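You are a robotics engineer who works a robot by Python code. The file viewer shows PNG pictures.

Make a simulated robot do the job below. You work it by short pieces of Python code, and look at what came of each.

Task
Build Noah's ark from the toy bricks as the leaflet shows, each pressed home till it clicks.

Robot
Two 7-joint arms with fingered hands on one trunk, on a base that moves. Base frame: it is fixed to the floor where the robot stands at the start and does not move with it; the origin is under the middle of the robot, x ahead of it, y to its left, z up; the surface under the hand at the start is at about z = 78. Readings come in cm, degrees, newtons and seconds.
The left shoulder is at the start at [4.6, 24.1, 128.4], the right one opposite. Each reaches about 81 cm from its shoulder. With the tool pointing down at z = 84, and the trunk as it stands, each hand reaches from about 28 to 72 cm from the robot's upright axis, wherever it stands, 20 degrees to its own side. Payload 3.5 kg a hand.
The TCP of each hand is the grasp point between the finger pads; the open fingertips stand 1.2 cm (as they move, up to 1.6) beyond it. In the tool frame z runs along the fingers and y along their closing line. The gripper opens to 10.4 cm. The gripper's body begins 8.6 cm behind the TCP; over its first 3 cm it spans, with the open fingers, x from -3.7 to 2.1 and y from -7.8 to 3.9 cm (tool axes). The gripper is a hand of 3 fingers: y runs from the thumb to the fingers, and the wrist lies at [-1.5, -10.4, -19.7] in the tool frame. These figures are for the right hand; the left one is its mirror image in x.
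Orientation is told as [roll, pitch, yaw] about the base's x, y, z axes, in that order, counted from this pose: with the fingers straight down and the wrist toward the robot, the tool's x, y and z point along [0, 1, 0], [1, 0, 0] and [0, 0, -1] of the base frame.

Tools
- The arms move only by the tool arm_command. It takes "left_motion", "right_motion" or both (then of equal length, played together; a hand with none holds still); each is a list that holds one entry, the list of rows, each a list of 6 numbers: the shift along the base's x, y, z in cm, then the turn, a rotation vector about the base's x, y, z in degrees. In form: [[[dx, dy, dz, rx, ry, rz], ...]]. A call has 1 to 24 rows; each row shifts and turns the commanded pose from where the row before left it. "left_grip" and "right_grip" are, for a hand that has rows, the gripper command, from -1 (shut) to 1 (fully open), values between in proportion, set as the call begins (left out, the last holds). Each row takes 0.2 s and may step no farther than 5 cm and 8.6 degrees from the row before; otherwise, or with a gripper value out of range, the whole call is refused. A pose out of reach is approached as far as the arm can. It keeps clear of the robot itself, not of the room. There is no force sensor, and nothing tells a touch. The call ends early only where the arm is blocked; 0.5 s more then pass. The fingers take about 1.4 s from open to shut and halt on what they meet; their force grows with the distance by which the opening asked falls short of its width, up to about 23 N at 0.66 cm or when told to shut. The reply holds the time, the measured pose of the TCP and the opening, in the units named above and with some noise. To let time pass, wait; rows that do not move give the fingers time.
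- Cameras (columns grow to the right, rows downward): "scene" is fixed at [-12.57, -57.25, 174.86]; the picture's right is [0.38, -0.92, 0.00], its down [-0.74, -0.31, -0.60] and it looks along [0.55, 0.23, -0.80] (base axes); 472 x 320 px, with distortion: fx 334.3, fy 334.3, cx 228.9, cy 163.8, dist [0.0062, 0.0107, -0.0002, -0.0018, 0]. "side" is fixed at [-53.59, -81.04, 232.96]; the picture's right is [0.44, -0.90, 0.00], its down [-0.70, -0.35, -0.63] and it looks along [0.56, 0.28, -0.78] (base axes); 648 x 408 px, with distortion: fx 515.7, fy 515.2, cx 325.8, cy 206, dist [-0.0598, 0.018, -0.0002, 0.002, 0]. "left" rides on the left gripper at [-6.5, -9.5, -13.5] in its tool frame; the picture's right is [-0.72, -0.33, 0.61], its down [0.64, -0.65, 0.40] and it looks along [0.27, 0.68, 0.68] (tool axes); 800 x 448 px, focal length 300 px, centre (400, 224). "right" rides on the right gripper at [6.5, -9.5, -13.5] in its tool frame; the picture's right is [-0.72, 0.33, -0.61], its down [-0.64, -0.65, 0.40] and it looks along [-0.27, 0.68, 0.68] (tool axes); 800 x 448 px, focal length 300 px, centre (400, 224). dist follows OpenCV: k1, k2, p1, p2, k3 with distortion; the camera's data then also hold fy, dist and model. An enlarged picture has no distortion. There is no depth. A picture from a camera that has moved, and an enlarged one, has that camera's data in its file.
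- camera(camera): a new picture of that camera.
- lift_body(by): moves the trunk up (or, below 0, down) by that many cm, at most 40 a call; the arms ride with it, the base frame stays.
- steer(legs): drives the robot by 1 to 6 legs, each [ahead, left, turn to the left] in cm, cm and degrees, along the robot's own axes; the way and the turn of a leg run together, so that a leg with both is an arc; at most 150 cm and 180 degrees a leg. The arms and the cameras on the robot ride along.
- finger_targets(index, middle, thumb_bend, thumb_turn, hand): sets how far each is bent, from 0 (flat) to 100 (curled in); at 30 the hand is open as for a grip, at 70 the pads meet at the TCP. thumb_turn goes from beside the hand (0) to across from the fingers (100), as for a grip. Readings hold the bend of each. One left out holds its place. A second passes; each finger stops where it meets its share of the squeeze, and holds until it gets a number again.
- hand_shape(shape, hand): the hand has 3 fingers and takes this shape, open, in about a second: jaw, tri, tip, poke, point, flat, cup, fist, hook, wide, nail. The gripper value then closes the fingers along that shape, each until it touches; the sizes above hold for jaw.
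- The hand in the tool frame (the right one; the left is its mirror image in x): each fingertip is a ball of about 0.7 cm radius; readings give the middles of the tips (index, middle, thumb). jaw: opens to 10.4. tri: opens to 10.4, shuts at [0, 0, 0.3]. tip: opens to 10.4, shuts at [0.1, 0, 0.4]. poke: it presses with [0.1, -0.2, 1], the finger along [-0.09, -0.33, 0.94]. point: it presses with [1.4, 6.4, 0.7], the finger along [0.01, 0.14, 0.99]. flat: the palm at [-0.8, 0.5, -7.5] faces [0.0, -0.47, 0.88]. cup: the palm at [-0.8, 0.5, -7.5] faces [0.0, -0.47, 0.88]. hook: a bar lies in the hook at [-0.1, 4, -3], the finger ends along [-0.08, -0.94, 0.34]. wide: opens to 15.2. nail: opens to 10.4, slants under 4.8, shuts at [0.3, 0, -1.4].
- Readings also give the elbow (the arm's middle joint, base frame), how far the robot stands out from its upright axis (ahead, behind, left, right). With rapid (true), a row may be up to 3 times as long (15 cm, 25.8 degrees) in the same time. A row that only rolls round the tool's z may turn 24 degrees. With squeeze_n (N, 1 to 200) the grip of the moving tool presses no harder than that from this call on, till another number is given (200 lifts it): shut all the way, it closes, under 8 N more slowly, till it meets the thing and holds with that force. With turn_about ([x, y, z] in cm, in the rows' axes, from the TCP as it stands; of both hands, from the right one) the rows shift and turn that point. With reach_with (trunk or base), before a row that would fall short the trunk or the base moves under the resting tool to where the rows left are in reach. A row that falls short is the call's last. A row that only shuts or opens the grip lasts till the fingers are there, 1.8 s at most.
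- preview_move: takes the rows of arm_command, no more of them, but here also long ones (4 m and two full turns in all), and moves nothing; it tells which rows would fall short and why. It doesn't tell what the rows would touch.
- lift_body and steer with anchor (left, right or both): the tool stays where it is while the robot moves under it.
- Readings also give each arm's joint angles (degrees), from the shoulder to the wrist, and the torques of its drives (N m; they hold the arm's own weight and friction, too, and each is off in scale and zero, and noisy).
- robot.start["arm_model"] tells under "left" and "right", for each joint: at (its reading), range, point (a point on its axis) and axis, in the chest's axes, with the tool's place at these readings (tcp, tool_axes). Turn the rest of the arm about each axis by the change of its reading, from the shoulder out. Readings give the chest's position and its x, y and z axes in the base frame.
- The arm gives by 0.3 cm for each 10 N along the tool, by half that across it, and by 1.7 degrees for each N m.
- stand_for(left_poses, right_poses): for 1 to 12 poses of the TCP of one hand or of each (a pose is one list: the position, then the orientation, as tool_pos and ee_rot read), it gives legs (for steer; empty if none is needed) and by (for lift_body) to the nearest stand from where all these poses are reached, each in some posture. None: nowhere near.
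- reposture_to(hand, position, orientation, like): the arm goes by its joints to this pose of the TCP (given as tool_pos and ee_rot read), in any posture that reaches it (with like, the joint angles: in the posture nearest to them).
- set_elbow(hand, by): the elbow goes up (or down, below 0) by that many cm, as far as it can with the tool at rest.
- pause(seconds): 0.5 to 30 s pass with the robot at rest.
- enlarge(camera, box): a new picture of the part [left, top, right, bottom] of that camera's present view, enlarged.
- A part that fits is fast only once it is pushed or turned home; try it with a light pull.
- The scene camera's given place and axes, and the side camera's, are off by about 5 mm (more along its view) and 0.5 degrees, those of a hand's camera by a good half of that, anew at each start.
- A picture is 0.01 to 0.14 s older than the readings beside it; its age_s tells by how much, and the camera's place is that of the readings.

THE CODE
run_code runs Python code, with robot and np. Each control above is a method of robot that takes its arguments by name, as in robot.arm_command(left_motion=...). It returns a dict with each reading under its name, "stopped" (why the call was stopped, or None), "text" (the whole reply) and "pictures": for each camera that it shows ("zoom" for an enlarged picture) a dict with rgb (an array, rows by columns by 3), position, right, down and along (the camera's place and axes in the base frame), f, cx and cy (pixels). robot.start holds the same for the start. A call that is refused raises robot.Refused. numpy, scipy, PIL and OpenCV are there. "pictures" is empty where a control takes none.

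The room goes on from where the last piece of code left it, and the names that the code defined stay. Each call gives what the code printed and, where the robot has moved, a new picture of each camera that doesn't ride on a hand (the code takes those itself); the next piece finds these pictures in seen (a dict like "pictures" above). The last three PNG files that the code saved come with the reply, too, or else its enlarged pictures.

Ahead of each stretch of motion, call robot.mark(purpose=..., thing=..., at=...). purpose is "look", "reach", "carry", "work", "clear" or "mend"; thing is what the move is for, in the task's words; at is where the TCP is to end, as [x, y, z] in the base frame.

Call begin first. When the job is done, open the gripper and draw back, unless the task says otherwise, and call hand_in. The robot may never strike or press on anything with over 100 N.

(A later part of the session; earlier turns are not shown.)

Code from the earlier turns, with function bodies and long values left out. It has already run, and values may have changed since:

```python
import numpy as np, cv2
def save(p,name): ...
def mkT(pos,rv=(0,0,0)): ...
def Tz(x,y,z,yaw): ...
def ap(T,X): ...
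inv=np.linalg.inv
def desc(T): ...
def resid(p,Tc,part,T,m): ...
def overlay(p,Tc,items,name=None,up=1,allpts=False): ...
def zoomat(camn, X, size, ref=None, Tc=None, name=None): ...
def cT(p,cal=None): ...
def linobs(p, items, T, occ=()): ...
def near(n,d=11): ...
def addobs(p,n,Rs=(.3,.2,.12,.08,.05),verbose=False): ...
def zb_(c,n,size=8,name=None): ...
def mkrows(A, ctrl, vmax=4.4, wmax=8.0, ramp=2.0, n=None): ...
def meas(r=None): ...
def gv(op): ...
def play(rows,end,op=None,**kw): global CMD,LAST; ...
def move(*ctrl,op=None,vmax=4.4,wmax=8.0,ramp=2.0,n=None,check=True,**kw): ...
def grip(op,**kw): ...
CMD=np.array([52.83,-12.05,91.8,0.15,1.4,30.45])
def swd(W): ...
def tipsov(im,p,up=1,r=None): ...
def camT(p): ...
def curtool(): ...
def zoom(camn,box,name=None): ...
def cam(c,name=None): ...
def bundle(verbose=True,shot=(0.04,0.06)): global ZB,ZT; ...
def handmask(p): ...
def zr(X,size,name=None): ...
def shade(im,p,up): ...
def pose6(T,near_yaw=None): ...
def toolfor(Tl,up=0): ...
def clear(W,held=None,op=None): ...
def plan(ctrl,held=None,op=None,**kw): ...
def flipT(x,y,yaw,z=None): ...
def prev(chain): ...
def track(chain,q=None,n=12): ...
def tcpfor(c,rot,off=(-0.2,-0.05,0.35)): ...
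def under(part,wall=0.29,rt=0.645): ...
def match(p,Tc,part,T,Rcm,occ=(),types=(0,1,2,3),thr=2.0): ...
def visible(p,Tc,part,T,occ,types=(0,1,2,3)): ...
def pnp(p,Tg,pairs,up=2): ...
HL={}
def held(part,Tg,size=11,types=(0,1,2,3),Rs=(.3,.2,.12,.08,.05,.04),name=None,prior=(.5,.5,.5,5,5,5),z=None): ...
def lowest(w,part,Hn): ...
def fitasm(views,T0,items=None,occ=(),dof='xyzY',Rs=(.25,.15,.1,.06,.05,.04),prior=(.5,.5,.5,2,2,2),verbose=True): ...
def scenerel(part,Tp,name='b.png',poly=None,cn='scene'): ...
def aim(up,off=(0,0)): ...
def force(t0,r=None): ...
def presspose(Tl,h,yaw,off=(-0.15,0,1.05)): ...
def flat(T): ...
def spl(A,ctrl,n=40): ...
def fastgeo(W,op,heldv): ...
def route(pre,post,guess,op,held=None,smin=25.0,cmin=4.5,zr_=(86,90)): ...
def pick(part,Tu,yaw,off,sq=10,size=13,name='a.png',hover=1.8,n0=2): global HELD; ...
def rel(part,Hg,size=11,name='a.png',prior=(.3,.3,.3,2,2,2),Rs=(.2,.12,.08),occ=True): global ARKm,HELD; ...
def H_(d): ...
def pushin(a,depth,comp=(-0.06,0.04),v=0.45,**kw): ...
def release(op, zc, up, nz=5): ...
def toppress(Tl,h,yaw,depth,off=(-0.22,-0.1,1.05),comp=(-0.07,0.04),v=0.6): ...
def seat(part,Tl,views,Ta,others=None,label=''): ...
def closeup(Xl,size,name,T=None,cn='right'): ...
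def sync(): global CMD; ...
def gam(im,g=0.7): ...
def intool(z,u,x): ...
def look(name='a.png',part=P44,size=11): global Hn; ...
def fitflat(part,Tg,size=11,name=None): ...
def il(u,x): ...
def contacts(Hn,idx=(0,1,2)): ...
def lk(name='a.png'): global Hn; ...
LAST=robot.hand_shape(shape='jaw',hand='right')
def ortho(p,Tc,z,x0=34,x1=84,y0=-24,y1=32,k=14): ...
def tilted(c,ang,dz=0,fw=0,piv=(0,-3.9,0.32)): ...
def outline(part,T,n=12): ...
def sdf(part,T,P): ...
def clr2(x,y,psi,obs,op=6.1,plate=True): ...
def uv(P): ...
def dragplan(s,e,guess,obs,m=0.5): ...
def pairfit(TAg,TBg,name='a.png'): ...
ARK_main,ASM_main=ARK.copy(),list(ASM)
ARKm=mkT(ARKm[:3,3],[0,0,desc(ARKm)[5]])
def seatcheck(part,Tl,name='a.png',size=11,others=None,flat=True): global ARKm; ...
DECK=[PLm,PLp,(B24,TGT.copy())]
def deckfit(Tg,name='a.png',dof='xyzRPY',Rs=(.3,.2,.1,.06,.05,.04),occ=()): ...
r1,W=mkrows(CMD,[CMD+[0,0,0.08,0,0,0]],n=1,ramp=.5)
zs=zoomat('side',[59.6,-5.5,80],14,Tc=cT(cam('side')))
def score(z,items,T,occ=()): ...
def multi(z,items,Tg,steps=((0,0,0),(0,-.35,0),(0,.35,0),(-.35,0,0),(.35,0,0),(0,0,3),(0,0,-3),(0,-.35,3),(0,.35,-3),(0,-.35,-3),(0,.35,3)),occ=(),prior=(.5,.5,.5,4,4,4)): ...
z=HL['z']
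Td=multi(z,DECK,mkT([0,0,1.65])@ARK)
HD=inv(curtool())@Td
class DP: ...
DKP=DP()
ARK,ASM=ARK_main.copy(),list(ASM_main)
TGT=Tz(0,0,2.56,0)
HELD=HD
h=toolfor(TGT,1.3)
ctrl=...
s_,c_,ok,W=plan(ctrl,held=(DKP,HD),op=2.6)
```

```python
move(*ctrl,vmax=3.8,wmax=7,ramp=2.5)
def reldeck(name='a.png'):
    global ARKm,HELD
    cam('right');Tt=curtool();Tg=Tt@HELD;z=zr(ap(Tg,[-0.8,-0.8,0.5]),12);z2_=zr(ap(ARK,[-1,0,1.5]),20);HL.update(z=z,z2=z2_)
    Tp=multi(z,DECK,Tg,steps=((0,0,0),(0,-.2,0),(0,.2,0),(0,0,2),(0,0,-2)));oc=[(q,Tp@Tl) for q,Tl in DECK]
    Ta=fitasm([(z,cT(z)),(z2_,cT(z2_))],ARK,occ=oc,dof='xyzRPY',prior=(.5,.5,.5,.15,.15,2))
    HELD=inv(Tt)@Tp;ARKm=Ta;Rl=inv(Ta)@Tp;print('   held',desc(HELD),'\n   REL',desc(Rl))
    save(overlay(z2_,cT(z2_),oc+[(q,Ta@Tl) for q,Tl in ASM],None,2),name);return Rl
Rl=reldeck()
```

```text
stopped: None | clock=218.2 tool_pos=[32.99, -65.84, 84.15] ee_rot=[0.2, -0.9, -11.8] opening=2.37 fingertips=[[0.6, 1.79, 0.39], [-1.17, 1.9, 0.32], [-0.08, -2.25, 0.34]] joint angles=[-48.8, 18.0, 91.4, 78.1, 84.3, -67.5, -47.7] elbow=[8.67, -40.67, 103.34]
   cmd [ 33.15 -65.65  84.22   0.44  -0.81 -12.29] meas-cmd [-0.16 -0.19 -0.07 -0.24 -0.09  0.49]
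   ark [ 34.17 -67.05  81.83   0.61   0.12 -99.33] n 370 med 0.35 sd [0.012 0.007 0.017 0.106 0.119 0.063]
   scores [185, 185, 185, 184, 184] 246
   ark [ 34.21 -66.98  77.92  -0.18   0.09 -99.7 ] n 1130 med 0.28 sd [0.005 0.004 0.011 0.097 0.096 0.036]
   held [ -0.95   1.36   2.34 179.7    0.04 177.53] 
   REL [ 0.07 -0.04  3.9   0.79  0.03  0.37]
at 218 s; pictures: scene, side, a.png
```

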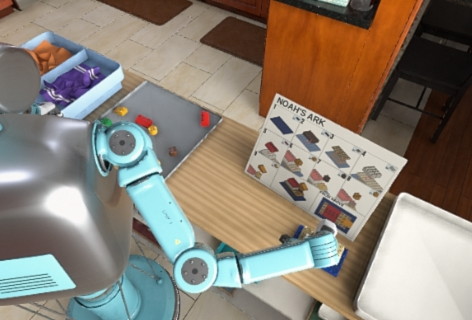

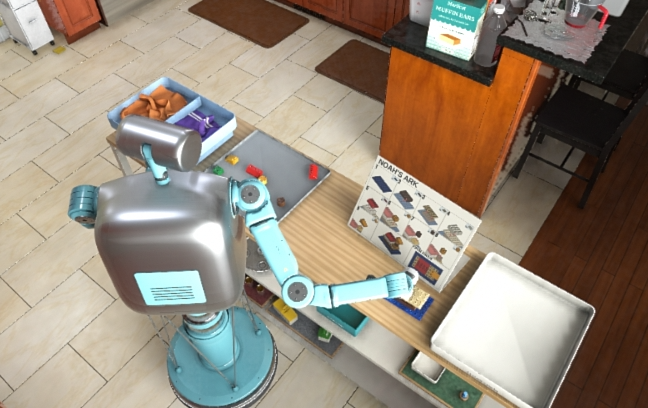

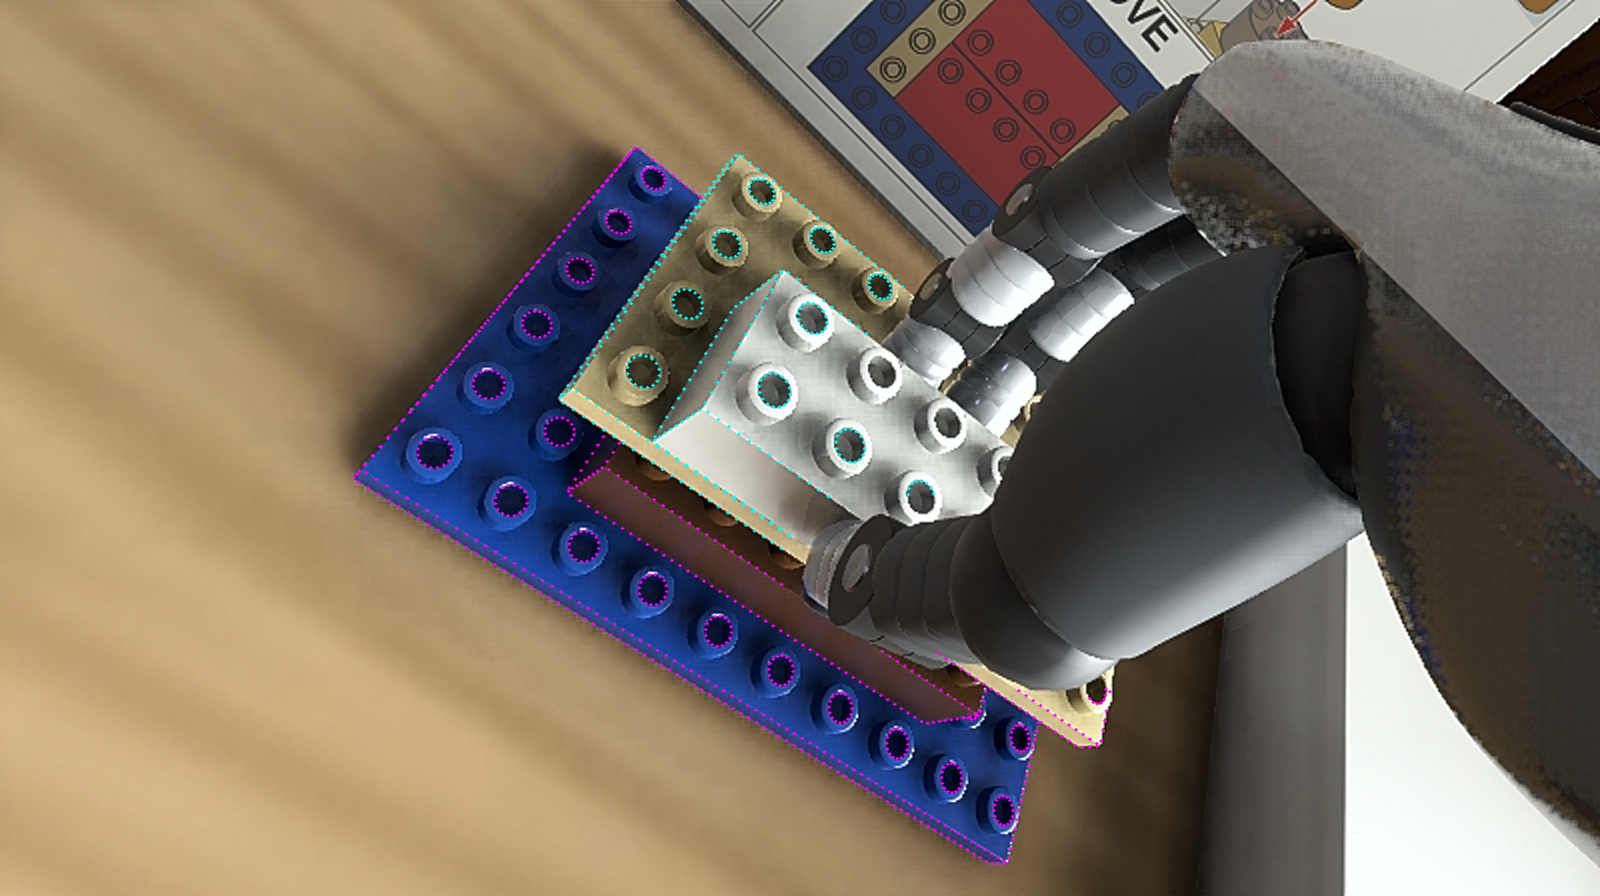

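```python
a=aim(0.55);move(a,vmax=0.5,ramp=1);t0=LAST['right_joint torques']
Rl=reldeck()
```

```text
stopped: None | clock=219.2 tool_pos=[33.08, -65.58, 83.5] ee_rot=[0.4, -0.2, -12.5] opening=2.38 fingertips=[[0.6, 1.79, 0.39], [-1.14, 2.0, 0.4], [0.0, -2.26, 0.26]] joint angles=[-48.4, 18.0, 90.3, 78.1, 83.2, -66.8, -46.9] elbow=[8.61, -40.55, 102.8]
   cmd [ 33.24 -65.58  83.44   0.38  -0.02 -12.66] meas-cmd [-0.16  0.    0.06  0.02 -0.18  0.16]
   ark [  34.22  -66.75   81.12   -0.39    1.16 -100.01] n 362 med 0.35 sd [0.012 0.007 0.017 0.109 0.114 0.065]
   scores [211, 210, 210, 209, 208] 251
   ark [ 34.23 -66.9   78.07  -0.11   0.22 -99.88] n 1069 med 0.3 sd [0.005 0.004 0.012 0.106 0.101 0.039]
   held [ -0.91   1.36   2.38 179.4   -0.77 177.52] 
   REL [-0.16 -0.03  3.05 -0.27  0.94 -0.13]
at 219 s; pictures: scene, side, a.png
```

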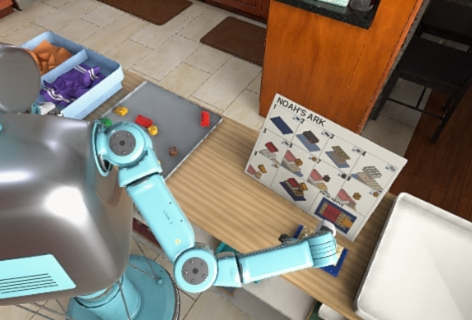

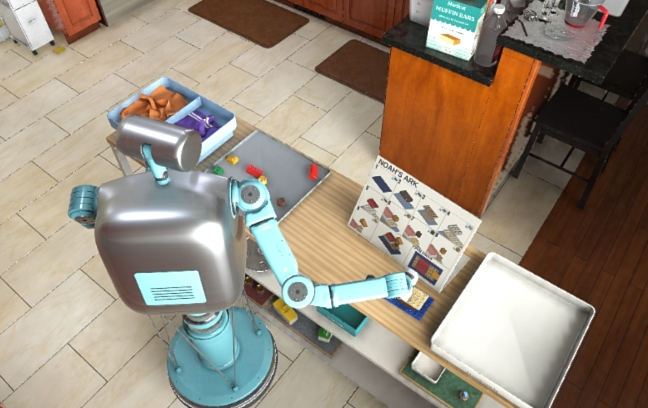

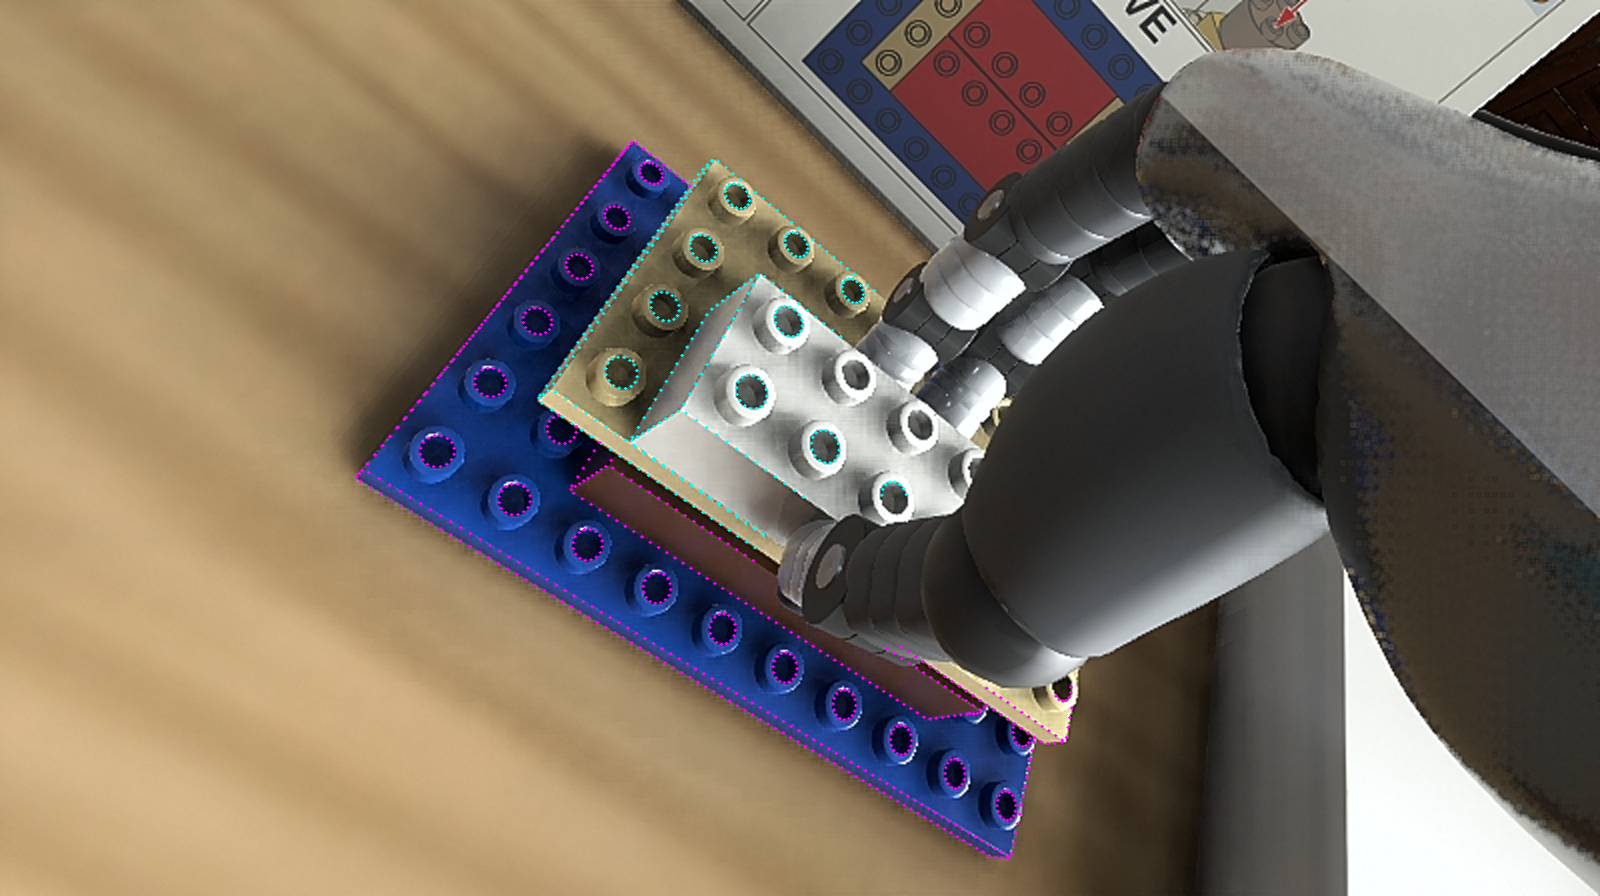

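```python
a=aim(0.52);print(np.round(a-CMD,2));move(a,n=2,ramp=1,check=False);Rl=reldeck()
```

```text
[-0.   -0.12  0.01 -0.93 -0.31  0.13]
stopped: None | clock=219.9 tool_pos=[33.09, -65.62, 83.49] ee_rot=[-0.6, -0.3, -12.5] opening=2.38 fingertips=[[0.6, 1.79, 0.39], [-1.14, 2.0, 0.4], [0.0, -2.26, 0.26]] joint angles=[-48.3, 17.5, 90.2, 79.0, 82.5, -66.1, -46.7] elbow=[7.95, -40.42, 103.27]
   cmd [ 33.24 -65.7   83.45  -0.56  -0.34 -12.53] meas-cmd [-0.15  0.08  0.04 -0.04  0.04  0.03]
   ark [  34.23  -66.81   81.12   -0.41    0.87 -100.04] n 362 med 0.37 sd [0.012 0.008 0.017 0.11  0.12  0.065]
   scores [219, 217, 217, 215, 215] 254
   ark [ 34.23 -66.91  78.09  -0.14   0.07 -99.87] n 1071 med 0.31 sd [0.005 0.004 0.012 0.095 0.108 0.037]
   held [ -0.89   1.35   2.39 179.32  -1.48 177.55] 
   REL [-0.1  -0.02  3.03 -0.27  0.81 -0.17]
at 220 s; pictures: scene, side, a.png
```

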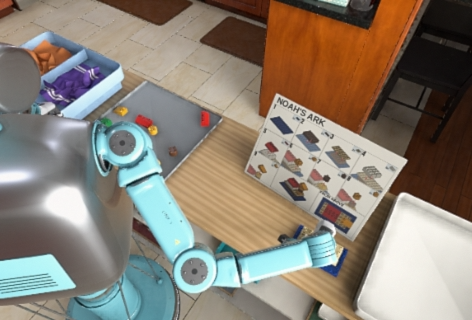

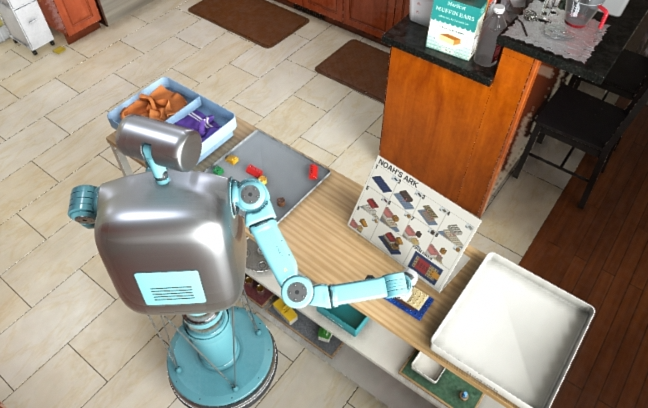

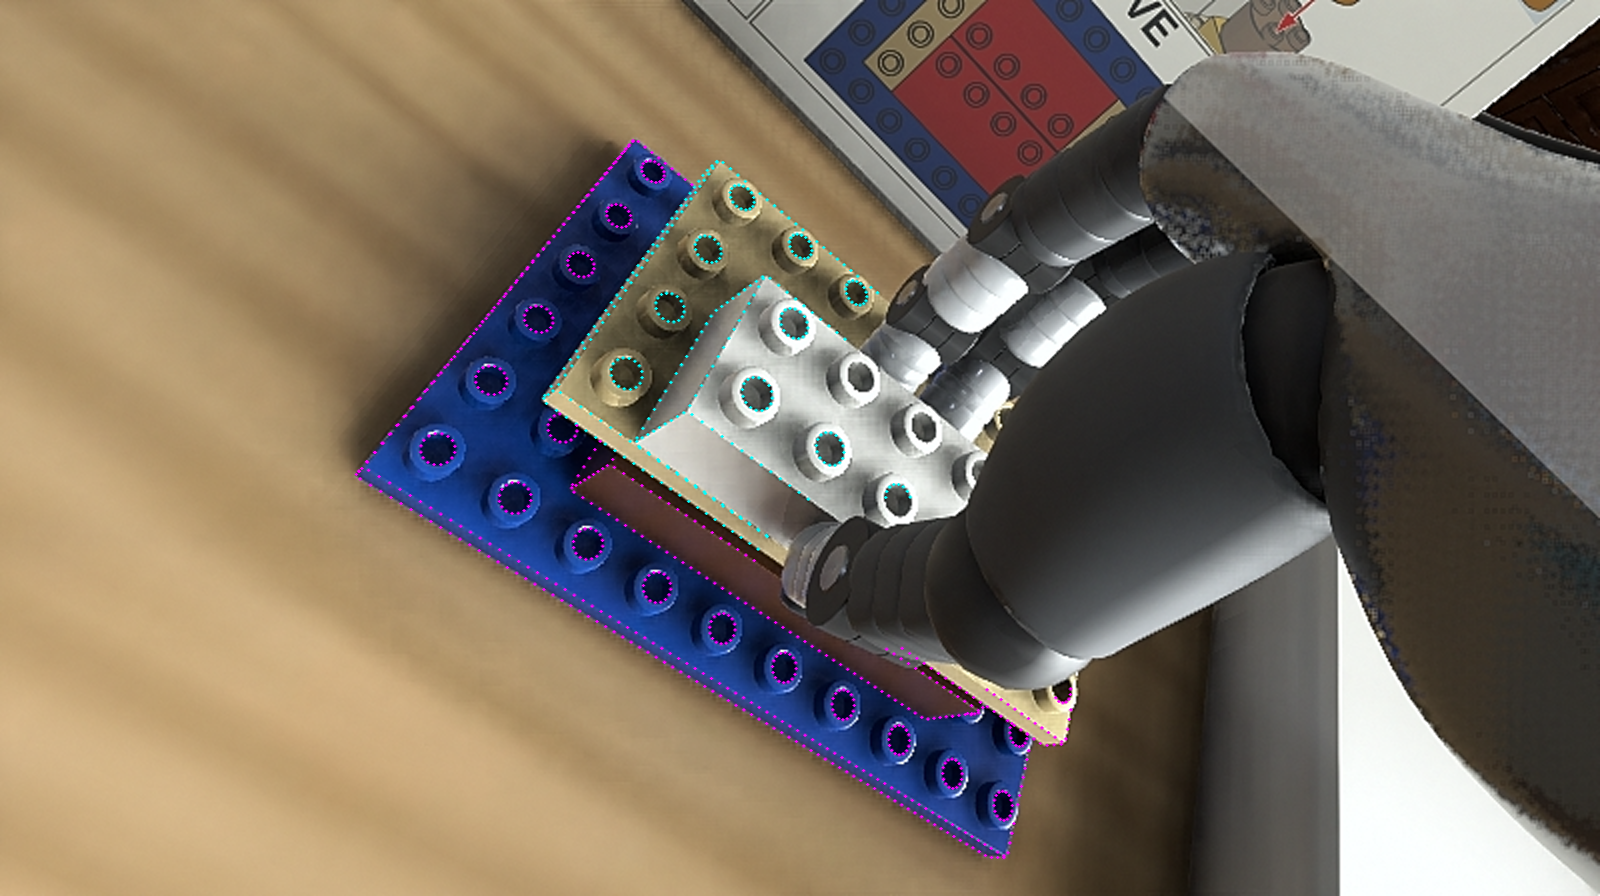

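```python
d=ARKm[:3,:3]@np.array([0.11,0.02,0]);a=CMD+np.r_[d[:2],-0.02,0,0,0];A0=a.copy()
pushin(a,0.65,comp=(-0.03,0.02));Rl=reldeck()
```

```text
stopped: None | clock=220.8 tool_pos=[33.22, -65.92, 83.24] ee_rot=[-0.8, -0.5, -12.4] opening=2.39 fingertips=[[0.6, 1.79, 0.39], [-1.14, 2.0, 0.4], [0.0, -2.26, 0.26]] joint angles=[-48.1, 17.9, 90.1, 77.9, 82.6, -65.9, -47.5] elbow=[8.54, -40.62, 102.77]
   cmd [ 33.22 -65.8   82.78  -0.56  -0.34 -12.53] meas-cmd [-0.   -0.12  0.46 -0.24 -0.16  0.13]
   force (array([ 2.9, -2.5, -9.7]), -6.8)
   ark [  34.35  -67.12   81.      0.16    0.05 -100.11] n 361 med 0.39 sd [0.012 0.008 0.017 0.11  0.119 0.065]
   scores [203, 203, 203, 199, 198] 248
   ark [ 34.37 -67.    78.    -0.02   0.03 -99.82] n 1062 med 0.29 sd [0.005 0.004 0.011 0.096 0.101 0.037]
   held [ -0.89   1.34   2.27 179.69  -0.87 177.71] 
   REL [ 0.11  0.    2.99  0.18  0.02 -0.28]
at 221 s; pictures: scene, side, a.png
```

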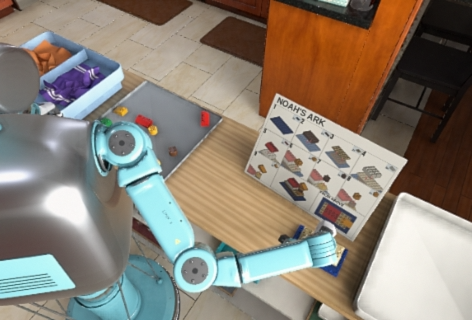

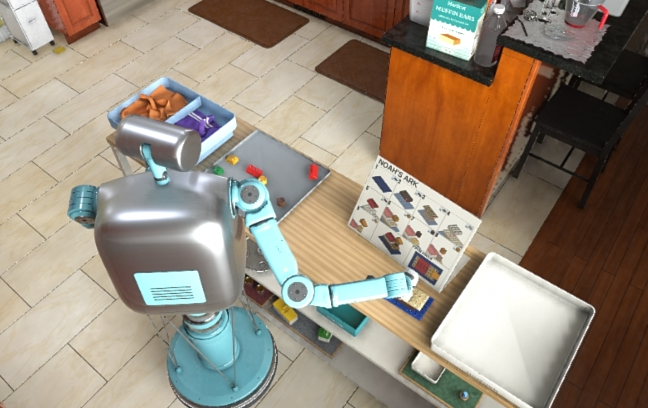

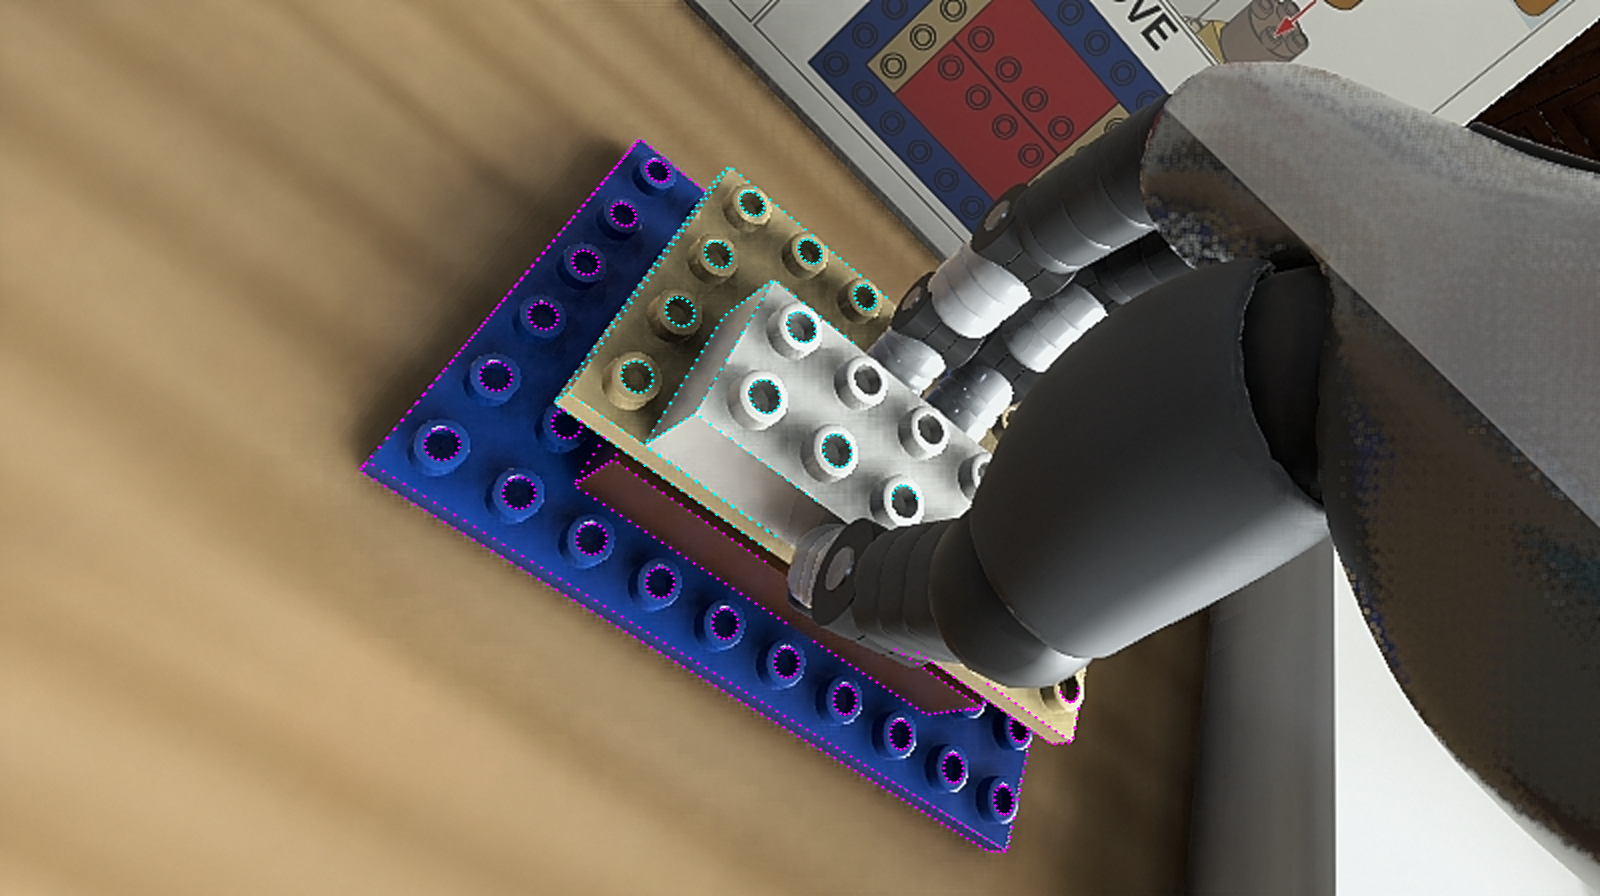

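```python
d=ARKm[:3,:3]@np.array([-0.14,0.0,0]);a=CMD+np.r_[d[:2],0.3,0,0,0.25];A0=A0+np.r_[d[:2],0,0,0,0.25]
move(CMD+[0,0,0.3,0,0,0],a,n=2,ramp=.5,check=False);print(force(t0));Rl=reldeck()
```

```text
stopped: None | clock=221.5 tool_pos=[33.13, -65.81, 83.24] ee_rot=[-1.0, -0.4, -12.0] opening=2.38 fingertips=[[0.6, 1.79, 0.39], [-1.14, 2.0, 0.4], [0.0, -2.26, 0.26]] joint angles=[-48.2, 17.8, 90.1, 78.3, 82.7, -66.0, -47.8] elbow=[8.34, -40.79, 102.67]
   cmd [ 33.25 -65.66  83.08  -0.56  -0.34 -12.28] meas-cmd [-0.12 -0.15  0.16 -0.44 -0.06  0.28]
(array([ 2.3,  0.3, -4.7]), -3.4)
   ark [ 34.26 -67.03  80.96   0.05  -0.04 -99.77] n 363 med 0.36 sd [0.012 0.008 0.017 0.11  0.116 0.065]
   scores [236, 235, 235, 234, 234] 245
   ark [ 34.24 -66.96  77.96  -0.12  -0.05 -99.86] n 1072 med 0.29 sd [0.005 0.005 0.011 0.097 0.098 0.038]
   held [ -0.92   1.35   2.31 179.68  -0.98 177.77] 
   REL [0.08 0.03 2.99 0.17 0.01 0.1 ]
at 222 s; pictures: scene, side, a.png
```

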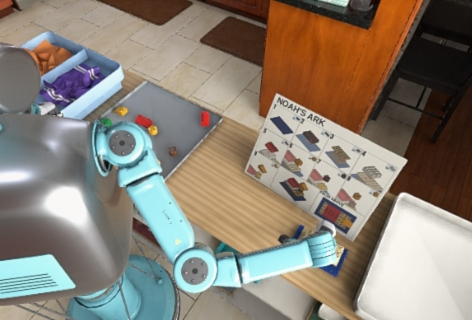

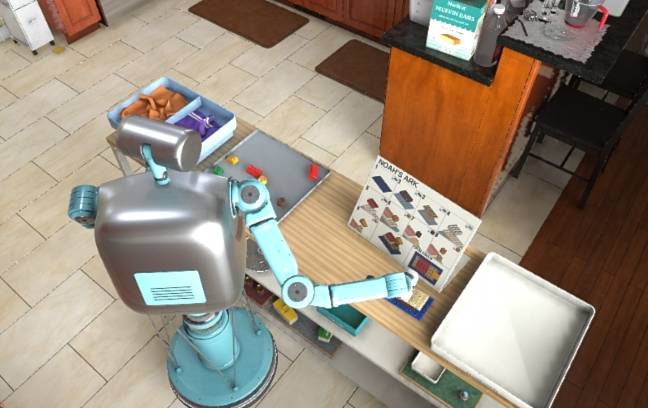

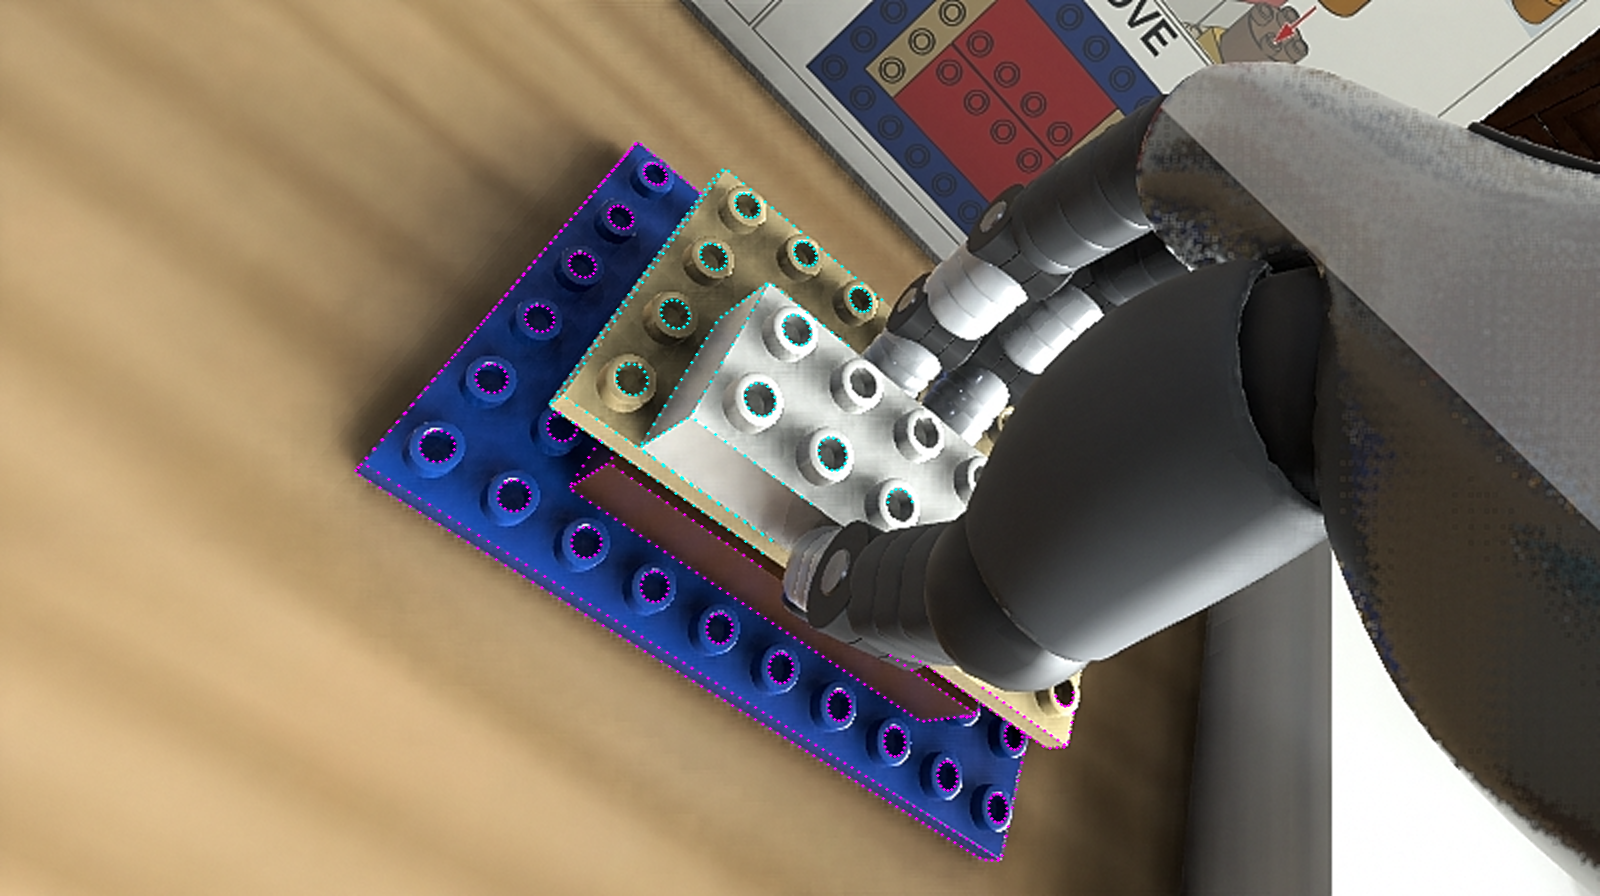

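```python
d=ARKm[:3,:3]@np.array([-0.13,-0.04,0]);a=CMD+np.r_[d[:2],0.0,0,0,0];A0=A0+np.r_[d[:2],0,0,0,0]
move(a,n=2,ramp=.5,check=False);print(force(t0));Rl=reldeck()
zs=zoomat('scene',ap(ARK,[2,0,2.5]),13,Tc=cT(cam('scene')));save(cv2.resize(zs['rgb'],None,fx=3,fy=3,interpolation=cv2.INTER_CUBIC),'b.png')
```

```text
stopped: None | clock=222.1 tool_pos=[33.07, -65.55, 83.26] ee_rot=[-1.0, -0.4, -11.9] opening=2.39 fingertips=[[0.6, 1.79, 0.39], [-1.14, 2.0, 0.4], [0.0, -2.26, 0.26]] joint angles=[-48.1, 17.6, 90.0, 78.8, 82.6, -66.0, -47.6] elbow=[8.16, -40.63, 102.75]
   cmd [ 33.23 -65.53  83.08  -0.56  -0.34 -12.28] meas-cmd [-0.16 -0.02  0.18 -0.44 -0.06  0.38]
(array([ 0.7,  1.4, -2.7]), -2.9)
   ark [  34.2   -66.76   80.97    0.17   -0.01 -100.18] n 366 med 0.35 sd [0.011 0.007 0.016 0.106 0.117 0.063]
   scores [246, 246, 244, 244, 244] 252
   ark [  34.22  -66.78   78.02   -0.1    -0.08 -100.24] n 1057 med 0.29 sd [0.005 0.004 0.012 0.096 0.107 0.038]
   held [ -0.91   1.34   2.32 179.8   -1.01 178.28] 
   REL [-0.02 -0.03  2.94  0.27  0.07  0.06]
at 222 s; pictures: scene, side, a.png, b.png
```

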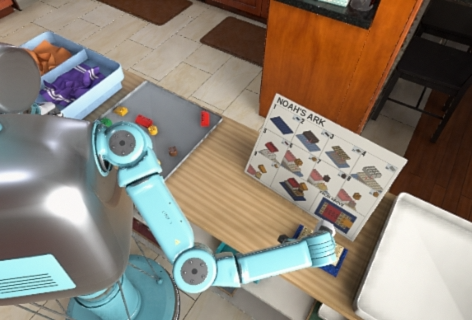

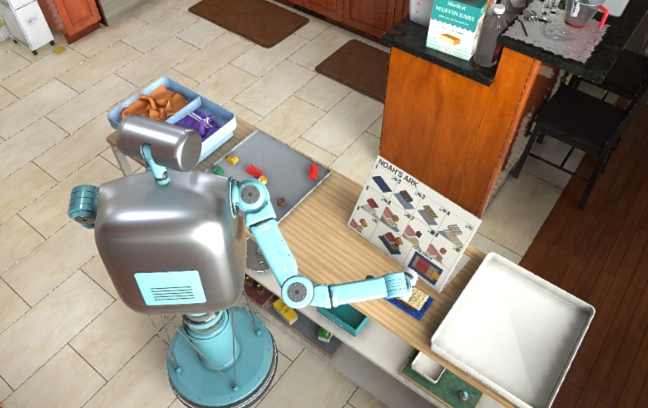

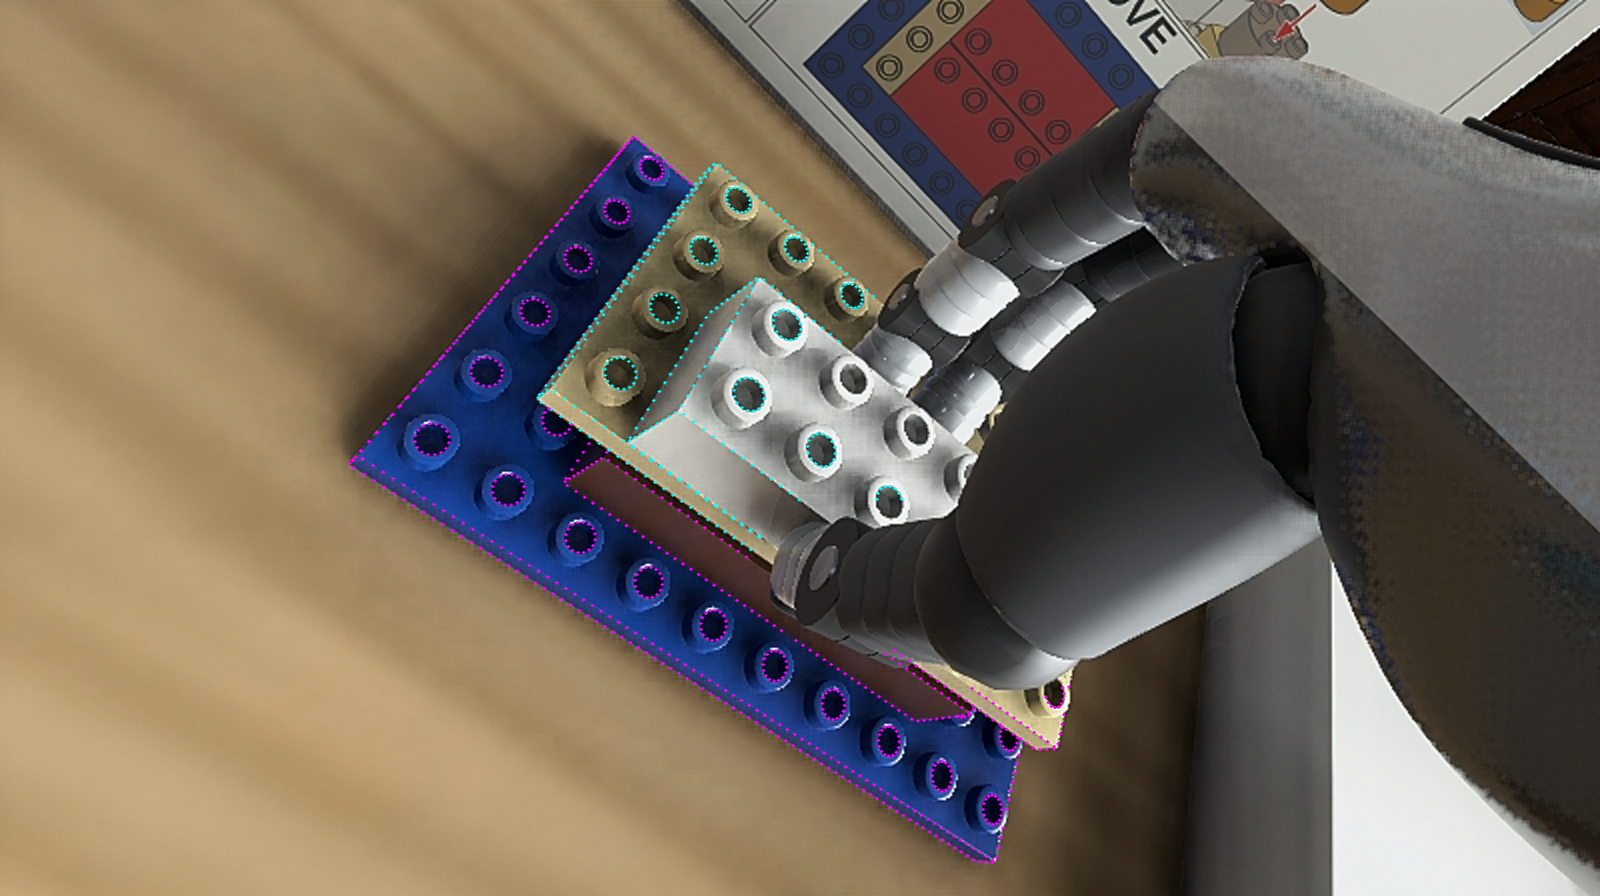

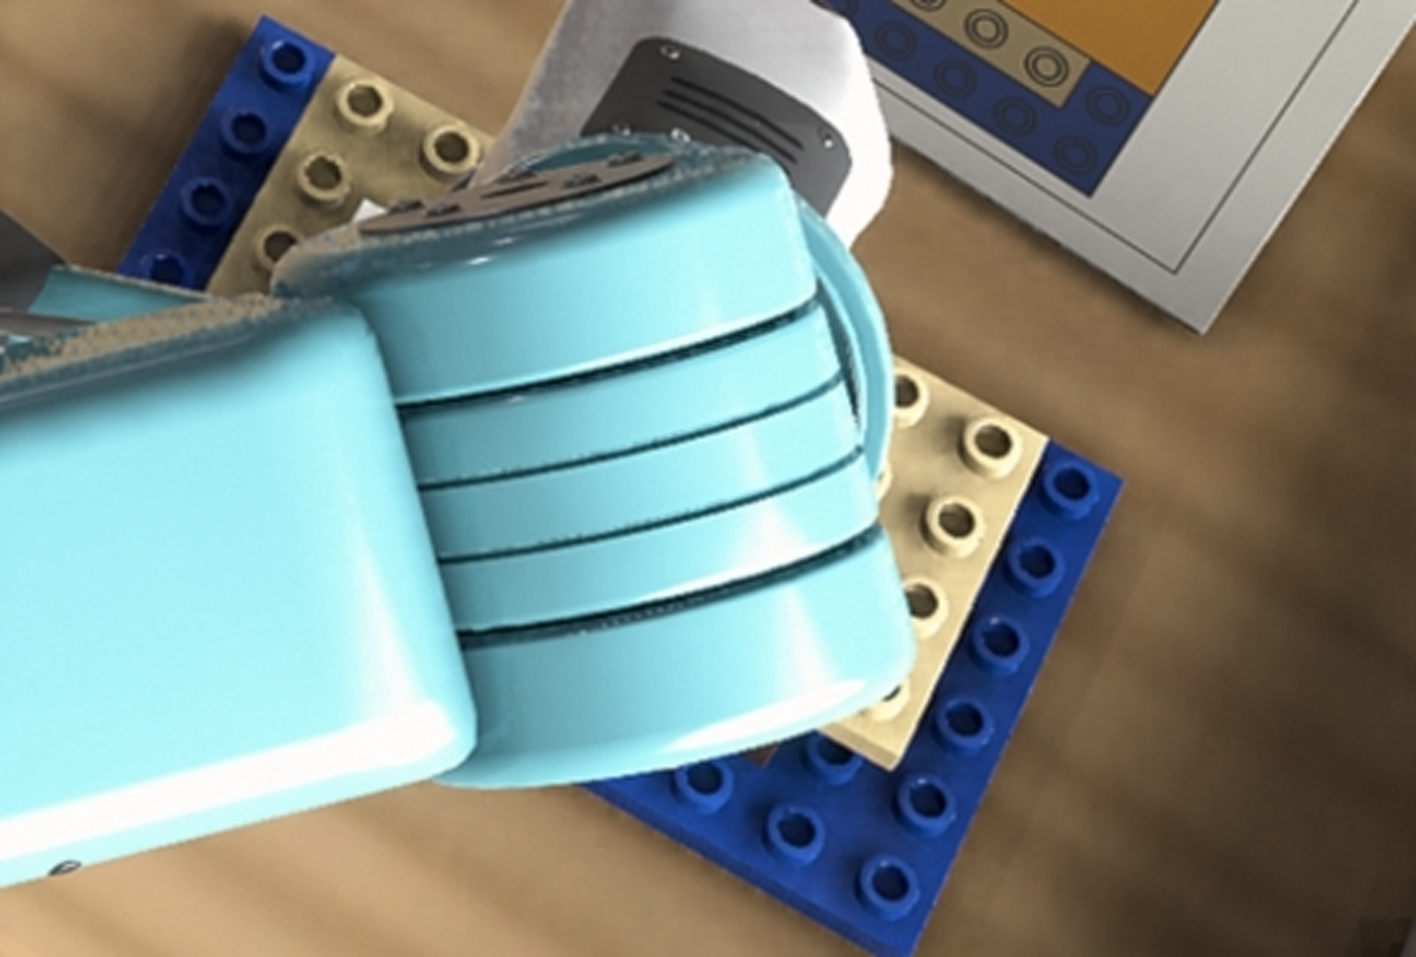

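```python
robot.mark(purpose='work',thing='tan plates',at=[33.6,-70.5,82.6])
move(CMD+[-0.02,0.03,-0.45,0,0,0],n=2,ramp=.5,check=False);print(force(t0));Rl=reldeck()
ARK=mkT([ARKm[0,3],ARKm[1,3],77.98],[0,0,desc(ARKm)[5]])
```

```text
stopped: None | clock=222.8 tool_pos=[33.31, -65.65, 83.14] ee_rot=[-1.0, -0.6, -11.9] opening=2.38 fingertips=[[0.6, 1.79, 0.39], [-1.09, 1.85, 0.38], [0.0, -2.26, 0.26]] joint angles=[-47.9, 17.5, 89.9, 78.7, 82.6, -65.8, -47.8] elbow=[8.63, -40.64, 102.73]
   cmd [ 33.21 -65.5   82.63  -0.56  -0.34 -12.28] meas-cmd [ 0.1  -0.15  0.51 -0.44 -0.26  0.38]
(array([ 0.5,  2.1, -8. ]), -8.6)
   ark [  34.44  -66.88   80.91    0.45   -0.06 -100.17] n 366 med 0.37 sd [0.011 0.007 0.016 0.11  0.118 0.065]
   scores [237, 232, 230, 229, 228] 249
   ark [  34.45  -66.9    77.98   -0.07    0.02 -100.23] n 1055 med 0.29 sd [0.005 0.004 0.012 0.096 0.108 0.038]
   held [ -0.93   1.33   2.26 179.88  -0.96 178.27] 
   REL [-0.02 -0.02  2.93  0.51 -0.08  0.06]
at 223 s; pictures: scene, side, a.png
```

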